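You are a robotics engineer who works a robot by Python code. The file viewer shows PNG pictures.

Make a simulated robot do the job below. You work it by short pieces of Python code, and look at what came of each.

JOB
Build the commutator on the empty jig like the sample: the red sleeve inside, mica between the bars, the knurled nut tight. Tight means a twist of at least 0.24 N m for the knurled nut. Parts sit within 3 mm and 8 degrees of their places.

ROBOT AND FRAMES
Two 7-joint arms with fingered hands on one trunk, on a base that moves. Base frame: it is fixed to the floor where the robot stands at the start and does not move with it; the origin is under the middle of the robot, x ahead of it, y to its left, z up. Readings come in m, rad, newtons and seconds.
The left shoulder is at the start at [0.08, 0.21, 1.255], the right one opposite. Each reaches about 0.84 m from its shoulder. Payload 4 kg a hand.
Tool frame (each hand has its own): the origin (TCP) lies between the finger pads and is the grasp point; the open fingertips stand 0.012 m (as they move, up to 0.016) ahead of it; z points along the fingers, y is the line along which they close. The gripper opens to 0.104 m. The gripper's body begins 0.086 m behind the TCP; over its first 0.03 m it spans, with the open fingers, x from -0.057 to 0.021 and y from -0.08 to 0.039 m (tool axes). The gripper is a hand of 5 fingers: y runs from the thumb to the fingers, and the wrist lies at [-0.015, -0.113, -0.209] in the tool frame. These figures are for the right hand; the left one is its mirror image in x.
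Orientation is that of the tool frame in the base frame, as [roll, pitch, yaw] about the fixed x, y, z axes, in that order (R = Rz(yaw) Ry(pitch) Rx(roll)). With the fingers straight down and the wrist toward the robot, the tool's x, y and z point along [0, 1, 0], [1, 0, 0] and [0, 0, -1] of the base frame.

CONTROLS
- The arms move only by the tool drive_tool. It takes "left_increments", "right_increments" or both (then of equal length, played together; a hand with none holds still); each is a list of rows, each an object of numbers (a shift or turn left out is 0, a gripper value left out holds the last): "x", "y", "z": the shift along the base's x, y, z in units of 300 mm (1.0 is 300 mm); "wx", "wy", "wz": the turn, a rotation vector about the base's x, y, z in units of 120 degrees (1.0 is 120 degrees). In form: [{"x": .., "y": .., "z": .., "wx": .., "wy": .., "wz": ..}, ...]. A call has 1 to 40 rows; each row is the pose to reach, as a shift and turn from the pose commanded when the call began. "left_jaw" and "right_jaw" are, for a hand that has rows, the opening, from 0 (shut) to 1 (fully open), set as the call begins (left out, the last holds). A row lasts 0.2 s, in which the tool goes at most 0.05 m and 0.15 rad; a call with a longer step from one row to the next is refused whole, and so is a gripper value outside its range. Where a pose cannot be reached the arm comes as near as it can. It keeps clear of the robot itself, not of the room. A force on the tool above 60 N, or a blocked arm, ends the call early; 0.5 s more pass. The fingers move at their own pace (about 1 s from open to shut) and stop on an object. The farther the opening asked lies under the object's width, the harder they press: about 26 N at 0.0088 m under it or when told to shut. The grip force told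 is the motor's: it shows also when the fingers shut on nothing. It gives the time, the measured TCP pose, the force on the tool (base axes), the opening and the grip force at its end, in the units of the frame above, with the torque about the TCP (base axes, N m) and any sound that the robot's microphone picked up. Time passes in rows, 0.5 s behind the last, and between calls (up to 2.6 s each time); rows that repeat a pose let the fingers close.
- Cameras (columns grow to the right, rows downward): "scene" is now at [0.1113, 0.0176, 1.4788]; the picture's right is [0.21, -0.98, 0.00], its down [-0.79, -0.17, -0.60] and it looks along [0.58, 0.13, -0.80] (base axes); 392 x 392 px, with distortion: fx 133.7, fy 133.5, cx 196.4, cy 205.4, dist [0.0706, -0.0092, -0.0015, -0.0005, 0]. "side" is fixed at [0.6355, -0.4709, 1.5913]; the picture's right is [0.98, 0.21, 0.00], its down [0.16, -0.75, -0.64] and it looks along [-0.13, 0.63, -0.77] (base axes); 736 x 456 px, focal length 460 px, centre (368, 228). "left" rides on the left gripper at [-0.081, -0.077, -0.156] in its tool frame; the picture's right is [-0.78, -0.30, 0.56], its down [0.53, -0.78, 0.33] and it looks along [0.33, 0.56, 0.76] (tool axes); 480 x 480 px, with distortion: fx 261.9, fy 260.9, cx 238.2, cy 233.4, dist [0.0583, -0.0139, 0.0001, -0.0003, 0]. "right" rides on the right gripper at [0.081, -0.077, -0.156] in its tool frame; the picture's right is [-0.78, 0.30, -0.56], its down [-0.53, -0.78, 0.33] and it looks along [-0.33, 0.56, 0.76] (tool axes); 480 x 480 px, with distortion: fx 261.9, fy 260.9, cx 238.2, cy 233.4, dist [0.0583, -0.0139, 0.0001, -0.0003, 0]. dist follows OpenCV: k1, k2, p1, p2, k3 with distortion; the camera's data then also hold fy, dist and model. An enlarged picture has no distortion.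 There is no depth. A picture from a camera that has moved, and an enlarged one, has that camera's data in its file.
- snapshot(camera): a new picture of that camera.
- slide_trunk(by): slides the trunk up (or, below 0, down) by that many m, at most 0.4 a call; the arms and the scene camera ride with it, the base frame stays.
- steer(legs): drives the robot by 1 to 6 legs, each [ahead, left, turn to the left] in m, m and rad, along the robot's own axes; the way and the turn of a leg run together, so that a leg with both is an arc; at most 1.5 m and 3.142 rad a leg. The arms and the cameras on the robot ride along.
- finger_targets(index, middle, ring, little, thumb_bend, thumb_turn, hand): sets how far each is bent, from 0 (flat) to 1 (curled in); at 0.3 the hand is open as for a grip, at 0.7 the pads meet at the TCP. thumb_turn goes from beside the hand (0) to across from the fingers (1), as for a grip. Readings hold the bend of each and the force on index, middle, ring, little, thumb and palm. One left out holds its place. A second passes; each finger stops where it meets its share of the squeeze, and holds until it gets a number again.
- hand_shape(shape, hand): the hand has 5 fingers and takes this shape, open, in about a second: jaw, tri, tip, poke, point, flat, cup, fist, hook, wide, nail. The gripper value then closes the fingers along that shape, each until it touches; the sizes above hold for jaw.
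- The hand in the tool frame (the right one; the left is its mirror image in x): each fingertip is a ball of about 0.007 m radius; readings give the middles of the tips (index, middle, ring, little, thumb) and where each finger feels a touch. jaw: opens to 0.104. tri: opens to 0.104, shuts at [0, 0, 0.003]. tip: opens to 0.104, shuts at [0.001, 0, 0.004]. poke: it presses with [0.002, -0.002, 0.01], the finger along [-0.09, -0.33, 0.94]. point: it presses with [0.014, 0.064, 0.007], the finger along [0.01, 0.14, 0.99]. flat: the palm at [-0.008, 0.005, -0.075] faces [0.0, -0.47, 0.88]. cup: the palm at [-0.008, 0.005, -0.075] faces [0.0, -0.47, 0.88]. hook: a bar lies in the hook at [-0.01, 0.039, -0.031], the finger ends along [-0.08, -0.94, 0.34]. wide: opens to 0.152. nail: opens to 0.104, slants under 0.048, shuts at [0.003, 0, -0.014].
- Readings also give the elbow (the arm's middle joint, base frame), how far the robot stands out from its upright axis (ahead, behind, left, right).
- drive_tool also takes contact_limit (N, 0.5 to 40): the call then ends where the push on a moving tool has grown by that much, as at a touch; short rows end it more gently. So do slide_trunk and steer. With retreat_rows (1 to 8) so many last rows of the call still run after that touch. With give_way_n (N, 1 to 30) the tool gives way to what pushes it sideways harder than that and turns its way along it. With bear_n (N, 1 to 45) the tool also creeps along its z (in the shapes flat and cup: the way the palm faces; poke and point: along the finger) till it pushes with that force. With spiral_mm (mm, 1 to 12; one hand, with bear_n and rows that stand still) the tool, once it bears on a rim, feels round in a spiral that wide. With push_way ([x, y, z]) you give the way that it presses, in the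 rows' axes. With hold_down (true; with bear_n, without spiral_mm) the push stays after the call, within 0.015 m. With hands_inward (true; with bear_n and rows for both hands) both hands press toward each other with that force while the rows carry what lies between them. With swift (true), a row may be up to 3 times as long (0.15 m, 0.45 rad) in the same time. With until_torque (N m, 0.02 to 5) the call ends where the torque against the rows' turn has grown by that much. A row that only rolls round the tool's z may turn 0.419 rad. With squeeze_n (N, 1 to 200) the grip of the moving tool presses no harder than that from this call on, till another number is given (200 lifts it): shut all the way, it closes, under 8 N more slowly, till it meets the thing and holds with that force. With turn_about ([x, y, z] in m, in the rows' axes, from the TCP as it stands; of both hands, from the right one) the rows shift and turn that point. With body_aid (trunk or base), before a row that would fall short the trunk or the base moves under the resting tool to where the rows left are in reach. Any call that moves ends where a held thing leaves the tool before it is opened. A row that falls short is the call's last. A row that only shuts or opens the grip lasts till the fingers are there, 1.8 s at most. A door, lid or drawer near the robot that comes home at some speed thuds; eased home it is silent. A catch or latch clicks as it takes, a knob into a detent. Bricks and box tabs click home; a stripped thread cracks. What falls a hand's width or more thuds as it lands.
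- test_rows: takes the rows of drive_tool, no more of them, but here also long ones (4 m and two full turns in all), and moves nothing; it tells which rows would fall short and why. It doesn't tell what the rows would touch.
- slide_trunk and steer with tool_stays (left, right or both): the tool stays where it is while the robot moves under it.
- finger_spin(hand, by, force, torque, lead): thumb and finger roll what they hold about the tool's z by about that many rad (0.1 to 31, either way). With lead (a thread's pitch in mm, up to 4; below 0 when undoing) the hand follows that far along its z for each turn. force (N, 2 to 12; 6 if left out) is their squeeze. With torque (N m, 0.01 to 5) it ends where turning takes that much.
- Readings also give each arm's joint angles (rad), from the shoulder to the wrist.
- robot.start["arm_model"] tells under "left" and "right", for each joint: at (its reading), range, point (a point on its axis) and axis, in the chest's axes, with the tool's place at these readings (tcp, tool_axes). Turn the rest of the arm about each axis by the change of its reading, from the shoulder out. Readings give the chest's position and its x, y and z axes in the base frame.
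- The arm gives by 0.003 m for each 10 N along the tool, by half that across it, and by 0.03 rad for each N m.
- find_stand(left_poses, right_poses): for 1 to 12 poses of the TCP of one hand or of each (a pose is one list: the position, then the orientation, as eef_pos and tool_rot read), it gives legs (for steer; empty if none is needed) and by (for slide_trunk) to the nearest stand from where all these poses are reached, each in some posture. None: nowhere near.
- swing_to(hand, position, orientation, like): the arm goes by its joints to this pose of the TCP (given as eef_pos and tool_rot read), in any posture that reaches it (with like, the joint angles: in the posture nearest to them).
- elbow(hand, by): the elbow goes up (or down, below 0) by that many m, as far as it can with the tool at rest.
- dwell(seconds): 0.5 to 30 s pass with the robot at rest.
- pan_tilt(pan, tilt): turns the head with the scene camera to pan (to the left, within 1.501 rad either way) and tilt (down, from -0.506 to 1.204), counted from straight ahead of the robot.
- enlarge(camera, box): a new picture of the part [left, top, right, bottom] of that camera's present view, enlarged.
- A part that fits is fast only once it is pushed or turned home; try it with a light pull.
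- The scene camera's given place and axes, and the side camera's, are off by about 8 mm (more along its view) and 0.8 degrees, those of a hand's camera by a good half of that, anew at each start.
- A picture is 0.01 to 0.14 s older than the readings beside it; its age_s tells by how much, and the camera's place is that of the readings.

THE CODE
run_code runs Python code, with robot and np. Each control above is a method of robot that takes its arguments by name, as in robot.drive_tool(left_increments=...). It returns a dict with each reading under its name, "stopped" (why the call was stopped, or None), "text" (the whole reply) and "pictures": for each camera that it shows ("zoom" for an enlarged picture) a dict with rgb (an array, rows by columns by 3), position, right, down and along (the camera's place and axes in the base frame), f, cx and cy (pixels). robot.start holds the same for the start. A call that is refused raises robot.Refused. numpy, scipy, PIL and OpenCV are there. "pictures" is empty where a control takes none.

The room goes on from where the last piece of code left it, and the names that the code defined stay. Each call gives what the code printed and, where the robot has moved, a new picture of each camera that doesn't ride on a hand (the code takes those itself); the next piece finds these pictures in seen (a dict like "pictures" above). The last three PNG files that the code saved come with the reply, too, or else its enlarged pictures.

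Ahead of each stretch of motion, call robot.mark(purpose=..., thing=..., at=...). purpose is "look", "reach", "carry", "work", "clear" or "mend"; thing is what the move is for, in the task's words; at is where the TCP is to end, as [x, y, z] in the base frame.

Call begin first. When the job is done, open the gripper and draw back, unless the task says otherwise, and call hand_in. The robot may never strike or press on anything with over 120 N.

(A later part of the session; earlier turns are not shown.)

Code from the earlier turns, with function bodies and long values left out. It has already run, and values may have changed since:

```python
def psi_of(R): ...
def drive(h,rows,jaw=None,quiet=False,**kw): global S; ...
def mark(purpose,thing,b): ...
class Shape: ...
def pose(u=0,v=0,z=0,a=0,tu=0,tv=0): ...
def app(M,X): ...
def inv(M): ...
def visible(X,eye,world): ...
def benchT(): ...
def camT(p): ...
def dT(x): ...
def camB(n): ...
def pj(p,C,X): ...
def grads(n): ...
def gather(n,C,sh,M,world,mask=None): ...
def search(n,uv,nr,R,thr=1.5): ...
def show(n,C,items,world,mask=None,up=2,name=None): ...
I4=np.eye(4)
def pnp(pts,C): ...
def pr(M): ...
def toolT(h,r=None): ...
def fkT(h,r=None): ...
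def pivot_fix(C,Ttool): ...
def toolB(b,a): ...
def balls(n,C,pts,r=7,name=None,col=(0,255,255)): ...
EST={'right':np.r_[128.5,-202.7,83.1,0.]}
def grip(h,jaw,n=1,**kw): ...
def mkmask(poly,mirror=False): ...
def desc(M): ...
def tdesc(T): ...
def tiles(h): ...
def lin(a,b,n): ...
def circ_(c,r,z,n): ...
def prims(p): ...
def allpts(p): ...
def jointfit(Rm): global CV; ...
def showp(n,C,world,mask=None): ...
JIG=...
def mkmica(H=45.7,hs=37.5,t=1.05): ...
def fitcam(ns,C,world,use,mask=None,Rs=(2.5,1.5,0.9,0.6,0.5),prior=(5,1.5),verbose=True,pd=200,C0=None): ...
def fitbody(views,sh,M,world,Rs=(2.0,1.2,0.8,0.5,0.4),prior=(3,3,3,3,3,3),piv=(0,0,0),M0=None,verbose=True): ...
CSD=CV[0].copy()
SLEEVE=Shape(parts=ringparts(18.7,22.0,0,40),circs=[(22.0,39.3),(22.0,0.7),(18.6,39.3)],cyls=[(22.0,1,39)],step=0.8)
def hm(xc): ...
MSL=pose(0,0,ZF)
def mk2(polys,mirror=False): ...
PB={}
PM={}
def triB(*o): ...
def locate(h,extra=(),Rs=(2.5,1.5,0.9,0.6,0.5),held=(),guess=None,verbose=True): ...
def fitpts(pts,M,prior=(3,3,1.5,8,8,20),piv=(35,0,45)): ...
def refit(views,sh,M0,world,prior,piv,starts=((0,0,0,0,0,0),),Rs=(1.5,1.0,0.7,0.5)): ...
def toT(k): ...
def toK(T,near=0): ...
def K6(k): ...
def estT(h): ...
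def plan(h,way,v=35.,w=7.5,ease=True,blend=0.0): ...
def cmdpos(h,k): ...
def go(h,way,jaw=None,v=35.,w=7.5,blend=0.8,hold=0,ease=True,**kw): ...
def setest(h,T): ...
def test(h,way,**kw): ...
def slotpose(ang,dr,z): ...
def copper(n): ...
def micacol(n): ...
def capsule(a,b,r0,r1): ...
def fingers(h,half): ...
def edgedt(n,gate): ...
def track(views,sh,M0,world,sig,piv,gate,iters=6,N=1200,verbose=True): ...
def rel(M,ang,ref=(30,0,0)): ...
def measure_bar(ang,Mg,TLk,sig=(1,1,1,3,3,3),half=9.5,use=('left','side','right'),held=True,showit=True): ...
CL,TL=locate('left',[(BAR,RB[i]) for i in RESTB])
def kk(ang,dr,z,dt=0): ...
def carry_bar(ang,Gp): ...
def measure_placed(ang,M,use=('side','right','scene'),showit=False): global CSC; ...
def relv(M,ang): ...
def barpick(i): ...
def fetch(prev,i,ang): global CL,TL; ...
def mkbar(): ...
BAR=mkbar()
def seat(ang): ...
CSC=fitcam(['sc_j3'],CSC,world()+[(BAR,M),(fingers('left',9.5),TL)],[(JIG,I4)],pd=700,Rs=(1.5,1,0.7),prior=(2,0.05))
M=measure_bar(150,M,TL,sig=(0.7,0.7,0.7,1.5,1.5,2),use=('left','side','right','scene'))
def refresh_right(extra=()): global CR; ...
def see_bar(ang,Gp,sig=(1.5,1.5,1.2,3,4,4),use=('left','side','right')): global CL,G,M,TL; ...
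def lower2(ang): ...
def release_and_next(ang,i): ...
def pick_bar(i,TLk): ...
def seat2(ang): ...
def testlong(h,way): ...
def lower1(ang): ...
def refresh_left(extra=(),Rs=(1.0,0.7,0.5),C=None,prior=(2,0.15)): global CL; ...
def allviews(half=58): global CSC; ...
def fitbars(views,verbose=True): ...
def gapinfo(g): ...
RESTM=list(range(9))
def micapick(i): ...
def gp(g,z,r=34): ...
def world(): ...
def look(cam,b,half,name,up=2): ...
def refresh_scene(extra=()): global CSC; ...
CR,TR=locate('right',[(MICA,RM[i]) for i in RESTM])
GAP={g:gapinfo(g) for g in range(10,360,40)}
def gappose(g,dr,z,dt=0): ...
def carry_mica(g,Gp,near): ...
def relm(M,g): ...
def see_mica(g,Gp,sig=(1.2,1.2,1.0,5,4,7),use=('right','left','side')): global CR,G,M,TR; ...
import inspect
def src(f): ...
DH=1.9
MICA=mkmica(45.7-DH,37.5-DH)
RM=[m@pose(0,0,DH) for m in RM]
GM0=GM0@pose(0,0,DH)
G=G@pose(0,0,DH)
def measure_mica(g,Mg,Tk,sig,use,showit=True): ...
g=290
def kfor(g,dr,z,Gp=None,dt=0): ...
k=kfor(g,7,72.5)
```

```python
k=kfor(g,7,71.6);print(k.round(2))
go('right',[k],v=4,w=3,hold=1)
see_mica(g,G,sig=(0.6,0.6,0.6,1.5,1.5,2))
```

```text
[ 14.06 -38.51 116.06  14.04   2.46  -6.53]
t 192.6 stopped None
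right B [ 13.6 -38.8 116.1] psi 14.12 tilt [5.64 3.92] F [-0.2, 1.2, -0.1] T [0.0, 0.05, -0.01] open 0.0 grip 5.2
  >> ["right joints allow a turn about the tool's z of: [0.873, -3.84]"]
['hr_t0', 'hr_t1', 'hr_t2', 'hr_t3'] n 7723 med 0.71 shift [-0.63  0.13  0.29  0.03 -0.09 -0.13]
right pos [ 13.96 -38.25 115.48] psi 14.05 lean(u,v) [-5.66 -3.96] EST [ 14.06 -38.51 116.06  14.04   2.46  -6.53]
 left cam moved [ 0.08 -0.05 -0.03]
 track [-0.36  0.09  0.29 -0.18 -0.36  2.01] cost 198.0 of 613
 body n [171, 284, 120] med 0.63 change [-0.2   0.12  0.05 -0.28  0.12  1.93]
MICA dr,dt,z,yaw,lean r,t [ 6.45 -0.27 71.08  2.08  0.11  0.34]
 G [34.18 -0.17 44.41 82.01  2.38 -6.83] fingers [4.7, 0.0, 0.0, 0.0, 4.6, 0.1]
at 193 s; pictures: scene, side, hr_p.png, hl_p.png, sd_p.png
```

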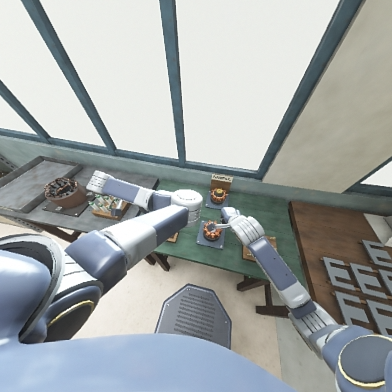

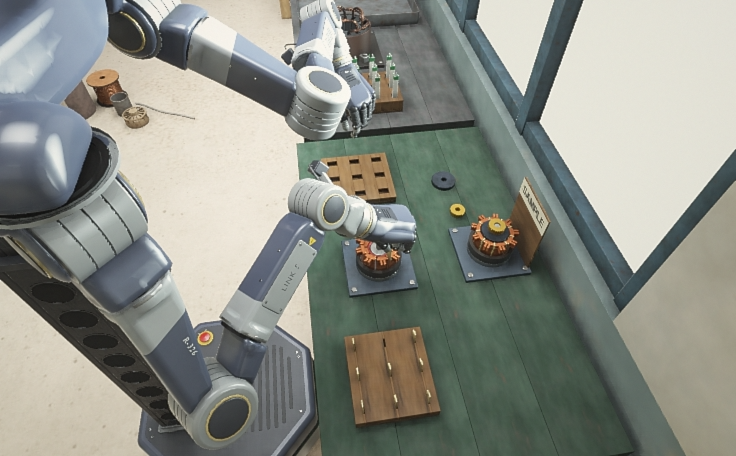

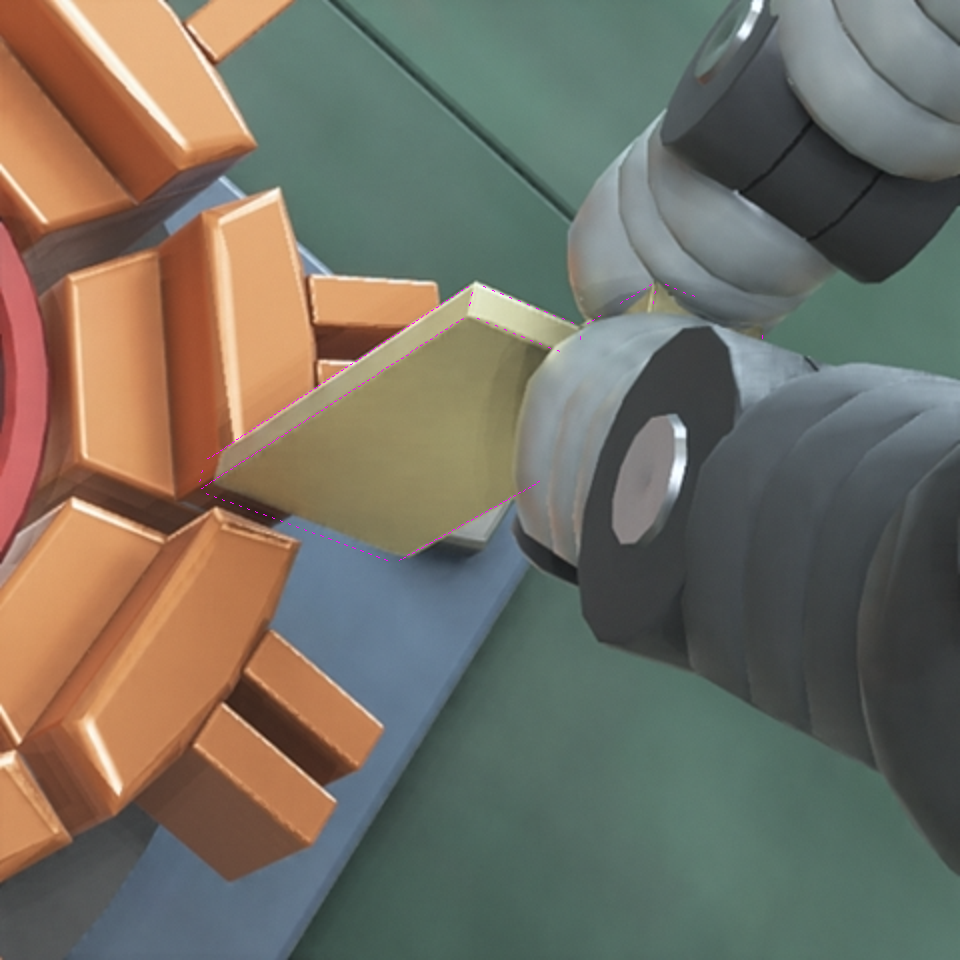

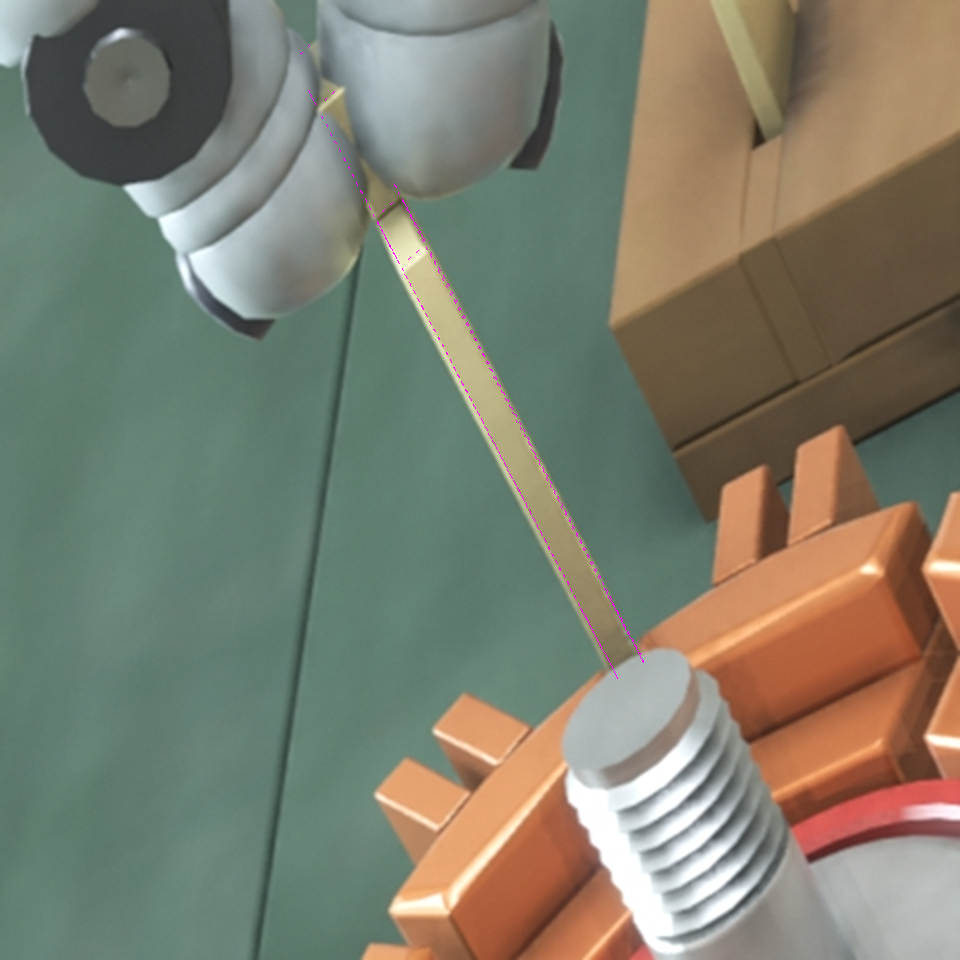

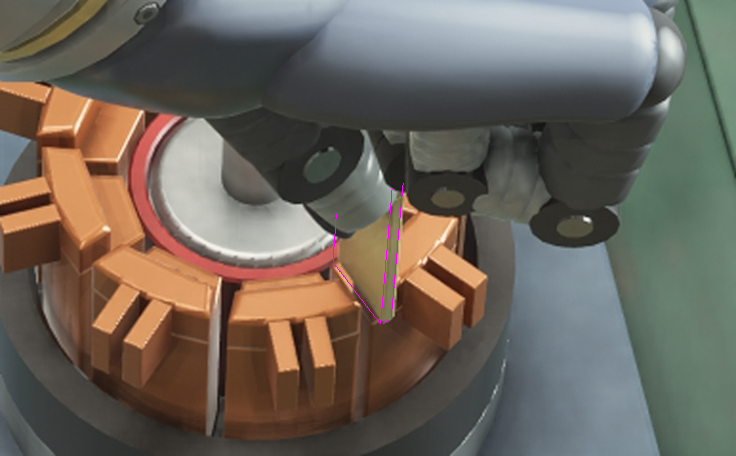

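```python
G=G@pose(34,0,0)@pose(0,0,0,-1)@pose(-34,0,0)
print(relm(TR@G,g).round(2))
way=[kfor(g,6.5,66),kfor(g,6,59),kfor(g,0.2,45),kfor(g,0,39.5)]
print(np.round(way,2))
go('right',way,v=4,w=2,blend=0.5,contact_limit=3)
see_mica(g,G,sig=(0.6,0.6,0.6,1.5,1.5,2))
```

```text
[ 6.45 -0.2  71.08  1.08  0.11  0.34]
[[ 13.81 -38.27 110.41  13.12   2.38  -6.83]
 [ 13.64 -37.8  103.41  13.12   2.38  -6.83]
 [ 11.64 -32.35  89.41  13.12   2.38  -6.83]
 [ 11.58 -32.16  83.91  13.12   2.38  -6.83]]
t 194.8 stopped None
right B [ 12.8 -32.2  85.6] psi 13.14 tilt [6.   3.83] F [0.7, -1.4, 1.1] T [-0.03, 0.0, 0.01] open 0.0 grip 5.1
  >> ["right joints allow a turn about the tool's z of: [0.873, -4.014]"]
['hr_t0', 'hr_t1', 'hr_t2', 'hr_t3'] n 6925 med 0.74 shift [ 0.11 -0.6  -0.22  0.1  -0.07  0.01]
right pos [ 11.86 -31.82  84.35] psi 13.04 lean(u,v) [-6.12 -3.96] EST [ 11.58 -32.16  83.91  13.12   2.38  -6.83]
 left cam moved [-0.11  0.08  0.07]
 track [ 0.1  -0.57  0.21  2.63 -0.99 -0.38] cost 99.0 of 211
 body n [97, 37, 70] med 0.81 change [-0.12 -0.3   0.23  1.18 -2.09  0.17]
MICA dr,dt,z,yaw,lean r,t [ 1.06  0.94 40.06  0.22 -2.01 -1.24]
 G [34.46  0.21 44.16 82.69  4.31 -5.4 ] fingers [4.7, 0.1, 0.1, 0.1, 5.0, 0.0]
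at 195 s; pictures: scene, side, hr_p.png, hl_p.png, sd_p.png
```

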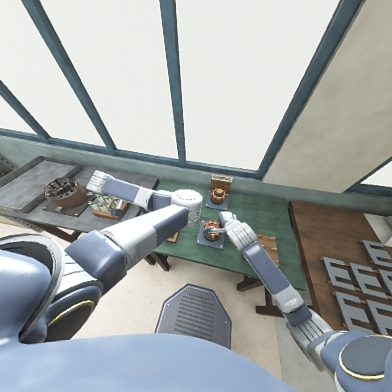

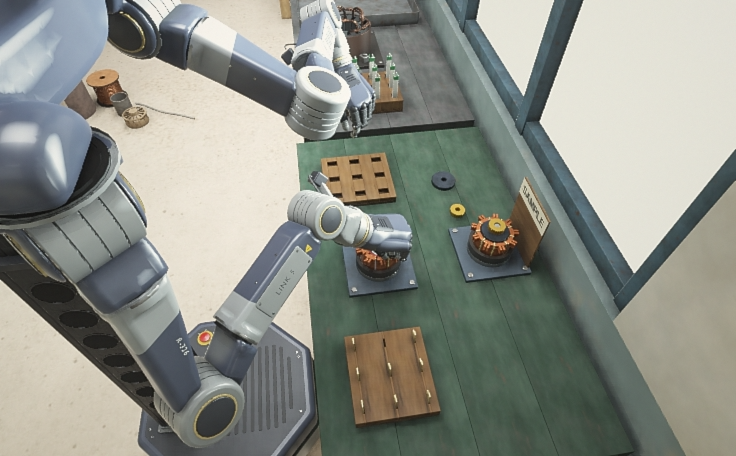

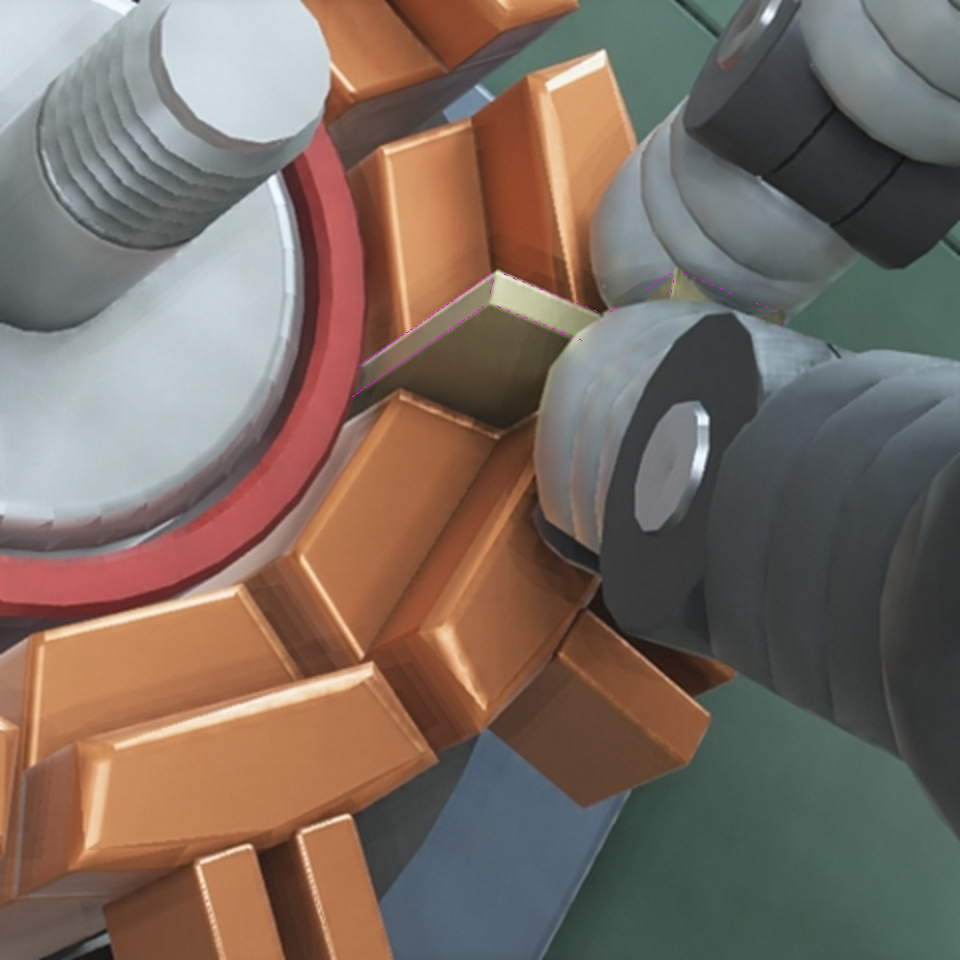

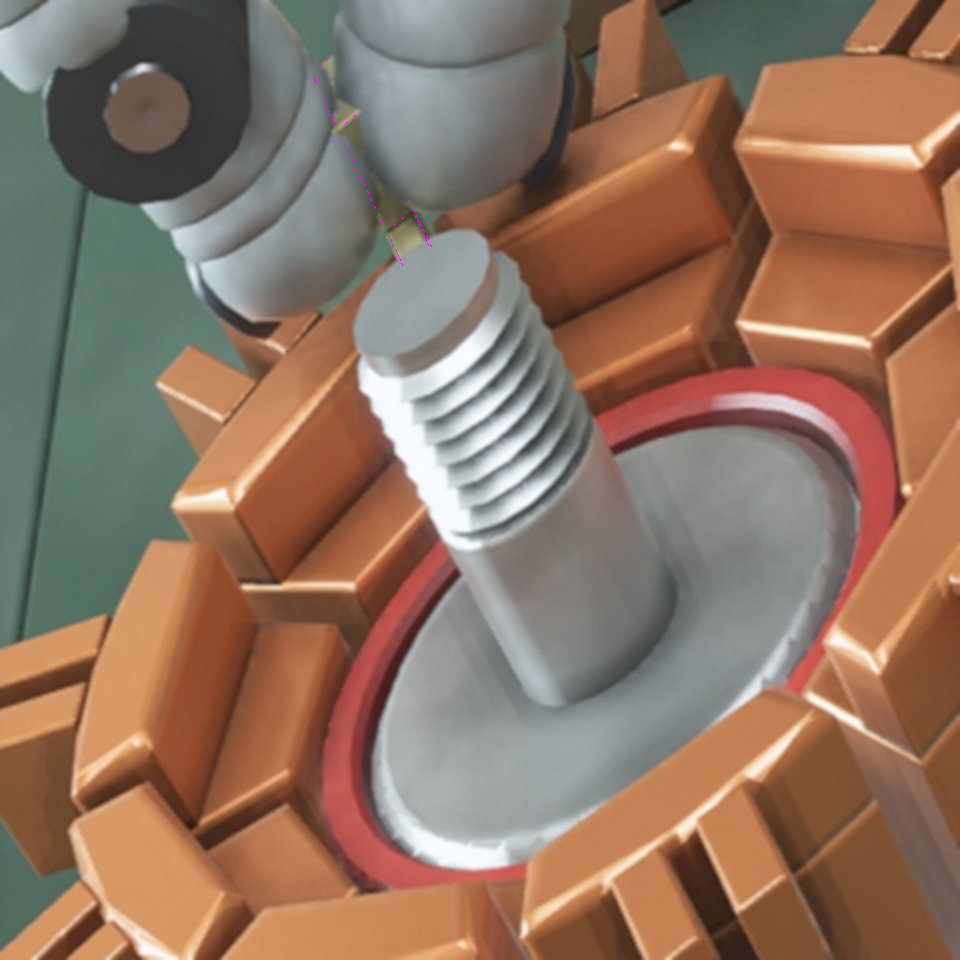

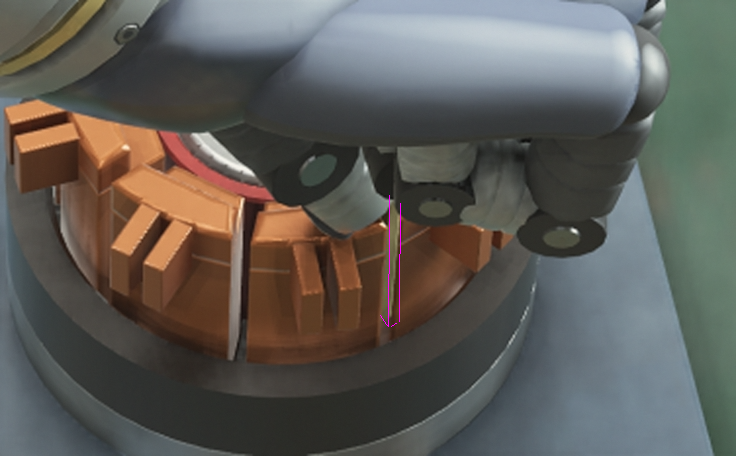

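```python
k=EST['right'].copy();er=np.array([np.cos(np.radians(g)),np.sin(np.radians(g))])
k[:2]-=0.5*er;k[2]=81.9
go('right',[k],v=3,w=2,contact_limit=3)
mark('clear','mica',k[:3])
grip('right',0.16,n=2)
def look_seated(g,use=('right','left','side'),M0=None):
    global CR,TR,M
    CR,TR=locate('right',[(BAR,m) for m in PB.values()]);setest('right',TR)
    M0=gappose(g,0,26.4) if M0 is None else M0
    c=app(M0,[30,0,38]);Wl=[(JIG,I4),(SLEEVE,MSL)]+[(BAR,m) for m in PB.values()]+[(MICA,m) for a,m in PM.items() if a!=g]
    for cam,n_,C_,hf in [('right','hr_p',CR,30),('left','hl_p',CL,36),('side','sd_p',CSD,38),('scene','sc_p',CSC,40)]:
        if cam in use and look(cam,c,hf,n_) is not None: show(n_,C_,[(MICA,M0,(255,0,255))],Wl+[(MICA,M0)],None)
look_seated(g)
```

```text
t 196.0 stopped stopped in row 2 (right hand): the force on the tool changed by as much as was asked; the commanded pose now lies on the row's line, as far along as the tool got
right B [ 12.6 -31.9  85.4] psi 13.14 tilt [6.   3.83] F [0.4, -1.2, 0.0] T [-0.02, 0.04, -0.01] open 0.0 grip 4.4
  >> ["right joints allow a turn about the tool's z of: [0.873, -4.014]", "stopped in row 2 (right hand): the force on the tool changed by as much as was asked; the commanded pose now lies on the row's line, as far along as the tool got"]
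  EST now [ 11.67 -31.75  84.35  13.19   2.46  -6.87]
t 197.7 stopped None
right B [ 11.5 -30.9  86.9] psi 13.0 tilt [6.09 3.95] F [1.1, -0.5, 6.2] T [-0.04, 0.1, 0.0] open 0.0218 grip 0.0
  >> ["right joints allow a turn about the tool's z of: [0.873, -4.014]"]
  fingers [0.1, 0.0, 0.0, 0.1, 5.8, 0.0] tips [[0.7, 15.9, 4.2], [-7.8, -2.9, -47.8], [0.0, -21.9, 2.4]]
['hr_t0', 'hr_t1', 'hr_t2', 'hr_t3'] n 6424 med 0.7 shift [ 0.54 -0.83 -0.96 -0.01 -0.01  0.05]
right pos [ 11.72 -31.43  85.69] psi 13.00 lean(u,v) [-6.1  -3.99] EST [ 11.67 -31.75  84.35  13.19   2.46  -6.87]
at 198 s; pictures: scene, side, hr_p.png, hl_p.png, sd_p.png
```

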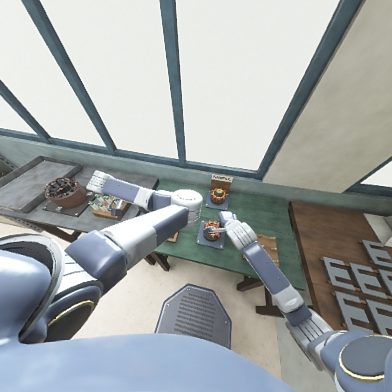

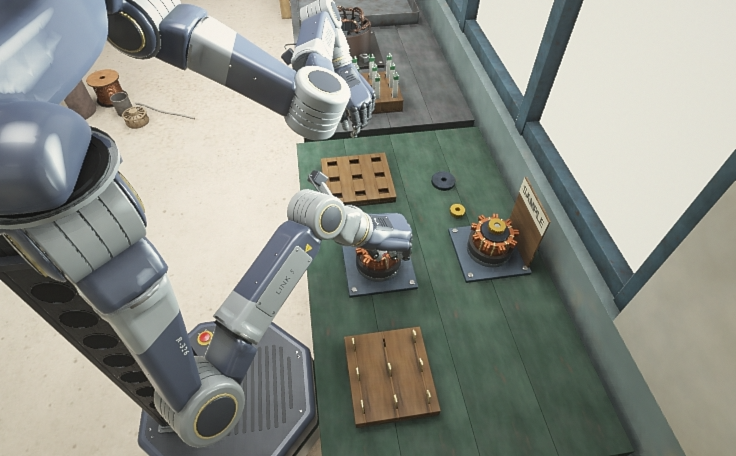

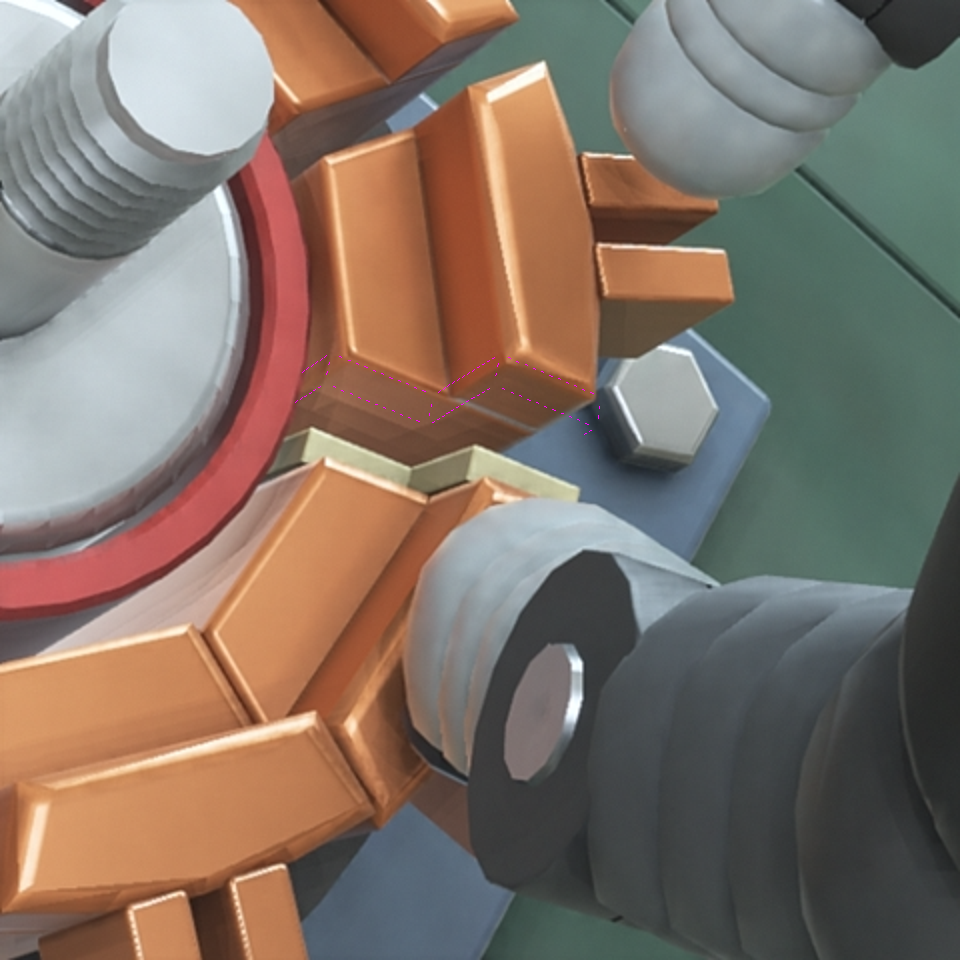

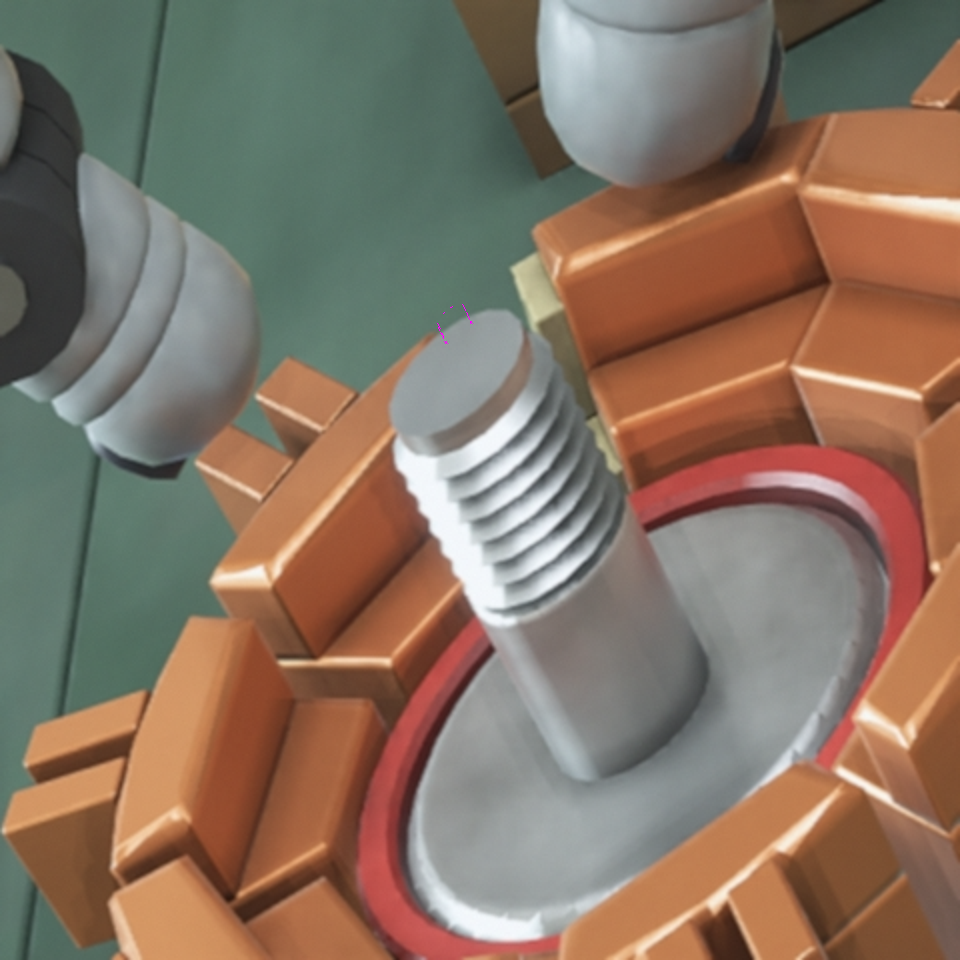

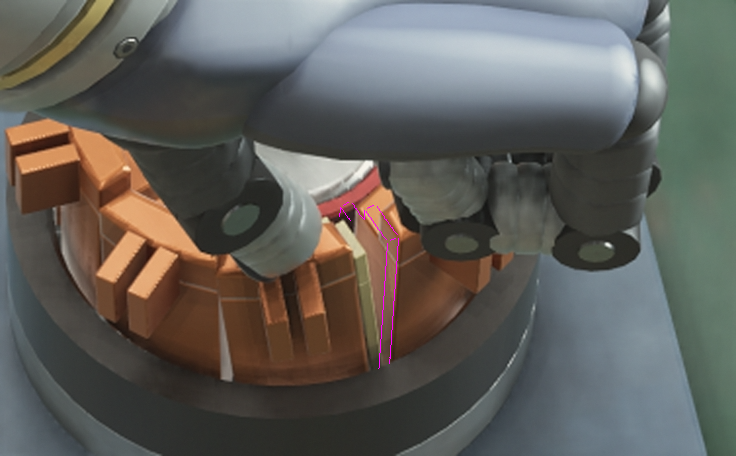

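```python
k=EST['right'].copy();k[2]=104
mark('clear','mica',k[:3])
go('right',[k],v=8,w=3,hold=1)
look_seated(g)
```

```text
t 198.9 stopped None
right B [ 12.3 -30.8 103.8] psi 13.08 tilt [6.06 3.84] F [-0.4, -0.8, 0.3] T [0.03, 0.01, -0.02] open 0.0167 grip 0.0
  >> ["right joints allow a turn about the tool's z of: [0.873, -4.014]"]
['hr_t0', 'hr_t1', 'hr_t2', 'hr_t3'] n 7183 med 0.7 shift [-0.72  1.34  1.61  0.    0.03 -0.04]
right pos [ 11.73 -32.06 101.88] psi 13.02 lean(u,v) [-6.12 -3.94] EST [ 11.72 -31.43 104.    13.15   2.5   -6.87]
at 199 s; pictures: scene, side, hr_p.png, hl_p.png, sd_p.png
```

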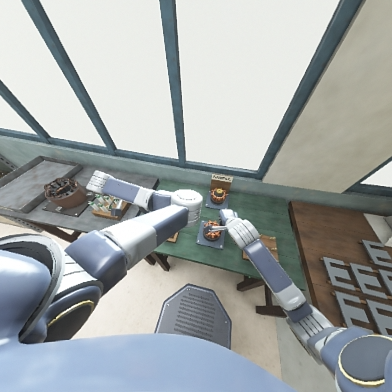

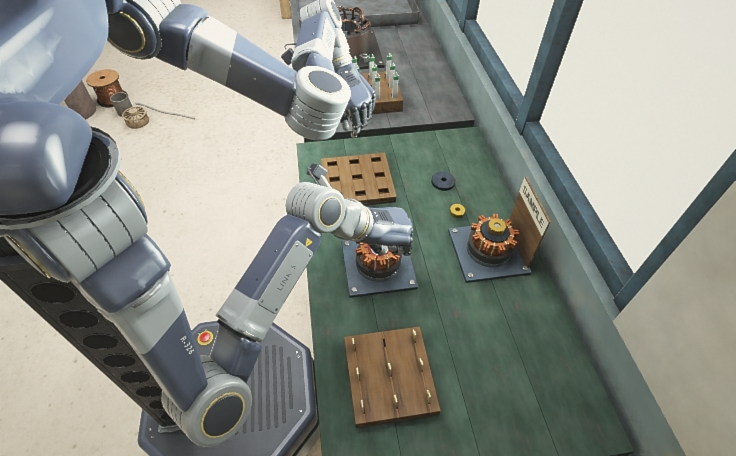

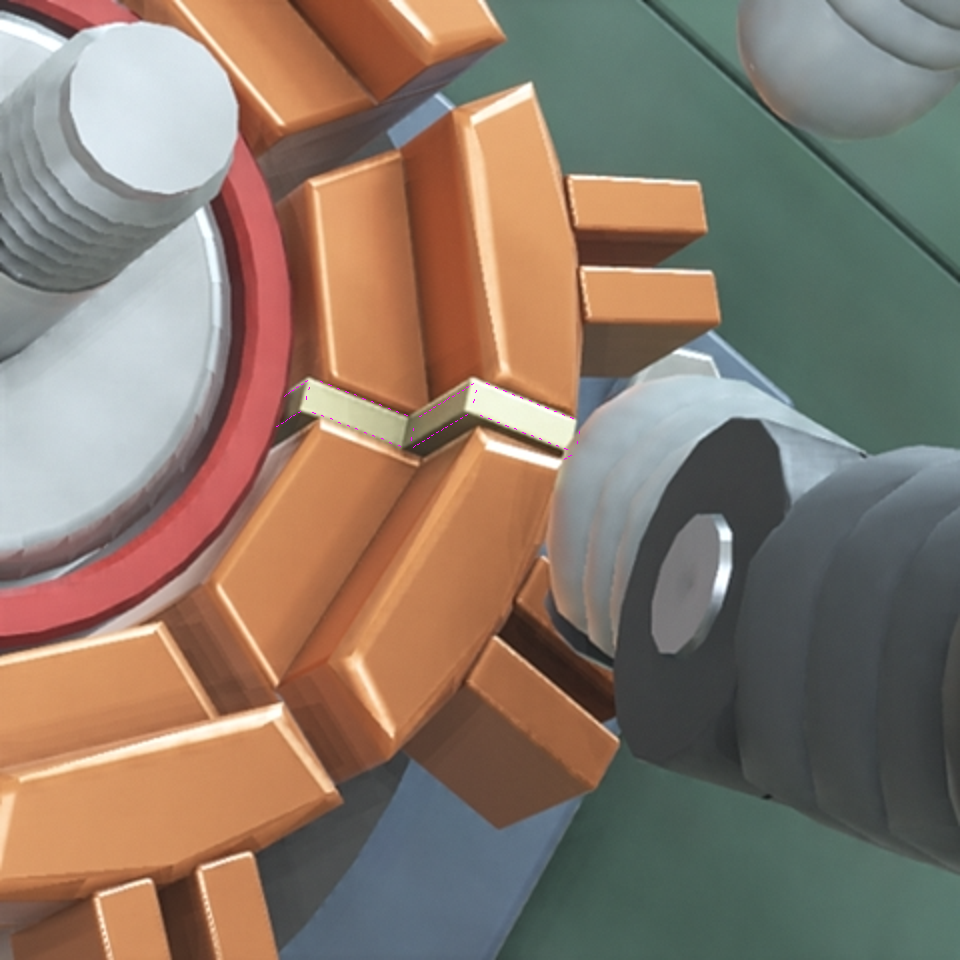

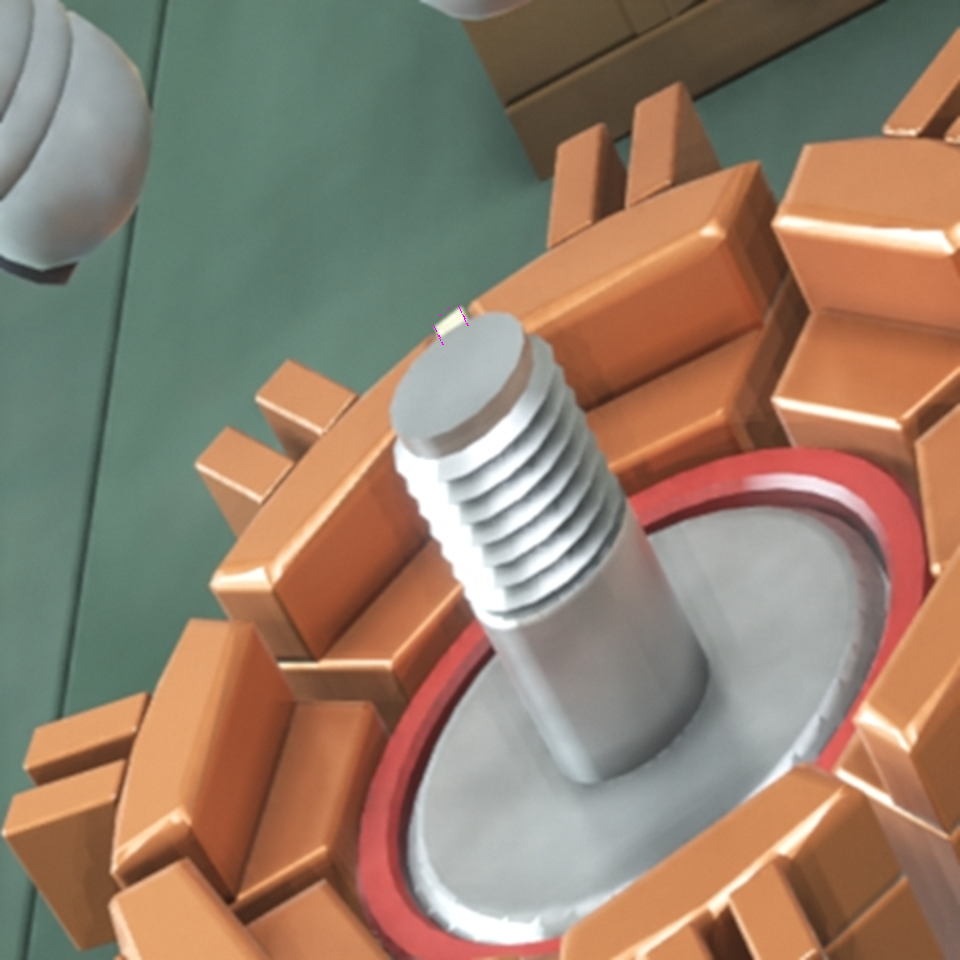

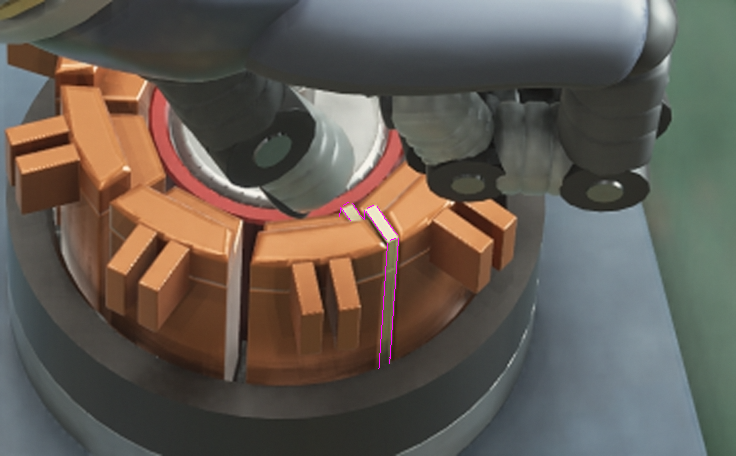

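```python
PM[290]=gappose(290,0,26.4)
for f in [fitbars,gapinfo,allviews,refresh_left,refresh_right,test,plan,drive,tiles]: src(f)
```

```text
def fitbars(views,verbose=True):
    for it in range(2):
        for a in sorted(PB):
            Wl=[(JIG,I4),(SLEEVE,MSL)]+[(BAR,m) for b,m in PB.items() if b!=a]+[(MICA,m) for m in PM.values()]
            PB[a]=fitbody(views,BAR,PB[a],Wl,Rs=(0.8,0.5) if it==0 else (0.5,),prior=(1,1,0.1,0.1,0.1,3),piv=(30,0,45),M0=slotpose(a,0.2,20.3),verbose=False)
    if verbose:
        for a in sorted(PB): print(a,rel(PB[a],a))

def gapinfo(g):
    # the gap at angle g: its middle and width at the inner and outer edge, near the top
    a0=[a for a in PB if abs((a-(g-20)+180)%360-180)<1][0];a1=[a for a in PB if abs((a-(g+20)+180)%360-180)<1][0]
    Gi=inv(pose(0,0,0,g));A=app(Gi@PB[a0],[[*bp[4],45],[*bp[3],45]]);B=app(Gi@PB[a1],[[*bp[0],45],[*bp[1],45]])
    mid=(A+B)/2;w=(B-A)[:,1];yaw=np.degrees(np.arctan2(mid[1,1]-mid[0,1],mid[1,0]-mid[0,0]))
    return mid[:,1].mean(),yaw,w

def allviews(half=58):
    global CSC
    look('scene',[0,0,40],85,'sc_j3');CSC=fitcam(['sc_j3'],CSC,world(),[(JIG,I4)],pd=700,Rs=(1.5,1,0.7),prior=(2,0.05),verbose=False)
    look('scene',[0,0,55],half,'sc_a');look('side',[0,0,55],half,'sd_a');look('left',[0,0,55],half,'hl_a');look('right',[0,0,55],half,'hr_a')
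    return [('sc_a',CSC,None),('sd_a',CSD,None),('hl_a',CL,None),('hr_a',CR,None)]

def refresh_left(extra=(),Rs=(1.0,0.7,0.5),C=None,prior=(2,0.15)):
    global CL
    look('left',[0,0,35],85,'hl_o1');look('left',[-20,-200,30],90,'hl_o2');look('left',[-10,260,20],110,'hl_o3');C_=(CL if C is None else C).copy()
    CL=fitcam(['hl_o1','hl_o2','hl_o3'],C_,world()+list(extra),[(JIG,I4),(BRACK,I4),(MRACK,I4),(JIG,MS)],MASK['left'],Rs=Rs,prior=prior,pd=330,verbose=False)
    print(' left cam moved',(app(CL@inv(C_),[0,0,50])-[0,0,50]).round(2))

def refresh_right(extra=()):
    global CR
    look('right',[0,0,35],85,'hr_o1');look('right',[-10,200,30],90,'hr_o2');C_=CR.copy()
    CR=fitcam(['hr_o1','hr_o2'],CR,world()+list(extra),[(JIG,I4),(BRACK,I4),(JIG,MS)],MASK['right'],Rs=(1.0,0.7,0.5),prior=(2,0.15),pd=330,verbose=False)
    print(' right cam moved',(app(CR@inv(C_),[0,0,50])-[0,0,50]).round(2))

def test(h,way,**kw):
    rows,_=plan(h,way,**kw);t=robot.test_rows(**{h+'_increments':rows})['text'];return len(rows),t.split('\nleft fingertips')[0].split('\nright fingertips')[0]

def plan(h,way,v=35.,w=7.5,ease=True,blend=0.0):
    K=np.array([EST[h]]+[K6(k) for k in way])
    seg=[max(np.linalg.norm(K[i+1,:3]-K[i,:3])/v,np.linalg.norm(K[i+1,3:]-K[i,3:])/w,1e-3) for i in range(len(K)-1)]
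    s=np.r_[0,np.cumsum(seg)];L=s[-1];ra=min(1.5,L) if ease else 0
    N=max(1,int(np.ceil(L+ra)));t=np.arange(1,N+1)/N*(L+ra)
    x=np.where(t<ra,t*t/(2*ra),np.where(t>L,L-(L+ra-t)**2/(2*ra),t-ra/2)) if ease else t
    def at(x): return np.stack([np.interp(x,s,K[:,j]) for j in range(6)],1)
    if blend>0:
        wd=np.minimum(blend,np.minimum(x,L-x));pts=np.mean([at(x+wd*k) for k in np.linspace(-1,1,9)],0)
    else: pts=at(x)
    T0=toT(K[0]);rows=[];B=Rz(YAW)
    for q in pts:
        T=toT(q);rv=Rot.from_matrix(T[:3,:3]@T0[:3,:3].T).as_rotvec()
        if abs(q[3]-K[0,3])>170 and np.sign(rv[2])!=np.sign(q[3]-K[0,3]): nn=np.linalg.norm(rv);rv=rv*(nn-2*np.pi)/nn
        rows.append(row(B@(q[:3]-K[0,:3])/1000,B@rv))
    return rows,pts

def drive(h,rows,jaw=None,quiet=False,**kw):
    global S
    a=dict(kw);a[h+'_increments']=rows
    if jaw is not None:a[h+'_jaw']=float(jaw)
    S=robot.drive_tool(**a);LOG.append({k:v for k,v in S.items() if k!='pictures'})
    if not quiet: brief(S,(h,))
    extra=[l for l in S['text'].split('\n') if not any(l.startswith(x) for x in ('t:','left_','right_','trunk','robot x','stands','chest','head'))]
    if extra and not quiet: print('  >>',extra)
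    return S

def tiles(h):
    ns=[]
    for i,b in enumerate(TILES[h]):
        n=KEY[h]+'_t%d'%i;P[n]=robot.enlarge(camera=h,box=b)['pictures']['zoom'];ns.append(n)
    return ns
at 199 s; pictures: none, as the robot has not moved
```

```python
def regap(verbose=True):
    refresh_left([(fingers('right',6.3),TR)])
    fitbars(allviews(),verbose)
    for a in sorted(GAP):
        if a not in PM:
            t,y,w=gapinfo(a);GAP[a]=(t,y,w.mean() if np.ndim(GAP[a][2])==0 else w)
            print(a,round(t,2),round(y,1),w.round(2))
print(GAP)
regap()
Gn=inv(toT(np.array([34.1,-0.2,44.4,83,2.4,-6.8])))
print((inv(Gn)-inv(G)).round(2))
def pickpose(i,rev=False):
    p=micapick(i)
    Mr=pose(p[0]-0.3,p[1],50-43.8+0.0,-90)@pose(-34,0,0)
    return toK(Mr@inv(Gn),0)
print(pickpose(2).round(2),toK(RM[2]@inv(Gn),0).round(2))
```

```text
{10: (np.float64(0.13435498296733606), np.float64(0.1391850378811695), array([2.8376, 3.0659])), 50: (np.float64(-0.09920958859486306), np.float64(0.5589197213689503), array([2.5037, 2.4585])), 90: (np.float64(-0.2103987373136209), np.float64(0.6119285721405711), array([3.1454, 3.198 ])), 130: (np.float64(0.1216686372901728), np.float64(0.4976560321822129), array([3.4483, 3.323 ])), 170: (np.float64(0.025831159030985595), np.float64(-0.776945199634119), array([3.064 , 2.5606])), 210: (np.float64(0.11952683076389181), np.float64(-0.30709237950520535), array([2.9004, 3.6111])), 250: (np.float64(0.3456603045463486), np.float64(0.6789382273046207), array([3.4112, 3.1551])), 290: (np.float64(0.03870181421344926), np.float64(0.107839089891964), array([2.5285, 2.4929])), 330: (np.float64(-0.1643916624406243), np.float64(-0.15182550151927704), array([3.2886, 3.1818]))}
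 left cam moved [ 0.11 -0.01  0.05]
-170 foot dr,dt,z [-0.01  0.02 20.26] yaw -1.88 lean(r,t) [-0.02  0.05]
-130 foot dr,dt,z [ 0.32 -0.17 20.25] yaw -0.74 lean(r,t) [0.02 0.07]
-90 foot dr,dt,z [ 0.15  0.32 20.31] yaw 0.36 lean(r,t) [-0.02  0.02]
-50 foot dr,dt,z [ 0.23 -0.22 20.18] yaw -0.18 lean(r,t) [0.03 0.02]
-10 foot dr,dt,z [-0.22  0.09 20.28] yaw -0.09 lean(r,t) [0.02 0.  ]
30 foot dr,dt,z [ 0.31 -0.01 20.25] yaw 1.73 lean(r,t) [0.05 0.01]
70 foot dr,dt,z [ 0.04 -0.32 20.3 ] yaw 1.06 lean(r,t) [ 0.05 -0.02]
110 foot dr,dt,z [ 0.11 -0.16 20.29] yaw 0.82 lean(r,t) [-0.01 -0.01]
150 foot dr,dt,z [ 0.53  0.33 20.29] yaw -0.29 lean(r,t) [ 0.03 -0.02]
10 0.18 0.8 [2.73 3.15]
50 -0.15 1.4 [2.8  2.63]
90 -0.2 0.9 [3.16 3.09]
130 0.16 0.3 [3.68 3.41]
170 0.03 -1.1 [2.97 2.58]
210 -0.02 -1.3 [2.77 3.04]
250 0.06 -0.2 [3.41 3.66]
330 -0.14 -0.1 [3.2  3.21]
[[-0.   -0.01  0.04 -0.36]
 [-0.   -0.    0.02 -0.41]
 [-0.03  0.02  0.    0.24]
 [ 0.    0.    0.    0.  ]]
[  32.95 -188.     50.6    -7.      2.4    -6.8 ] [  32.76 -187.94   50.57   -6.72    2.06   -9.26]
at 199 s; pictures: sd_a.png, hl_a.png, hr_a.png
```

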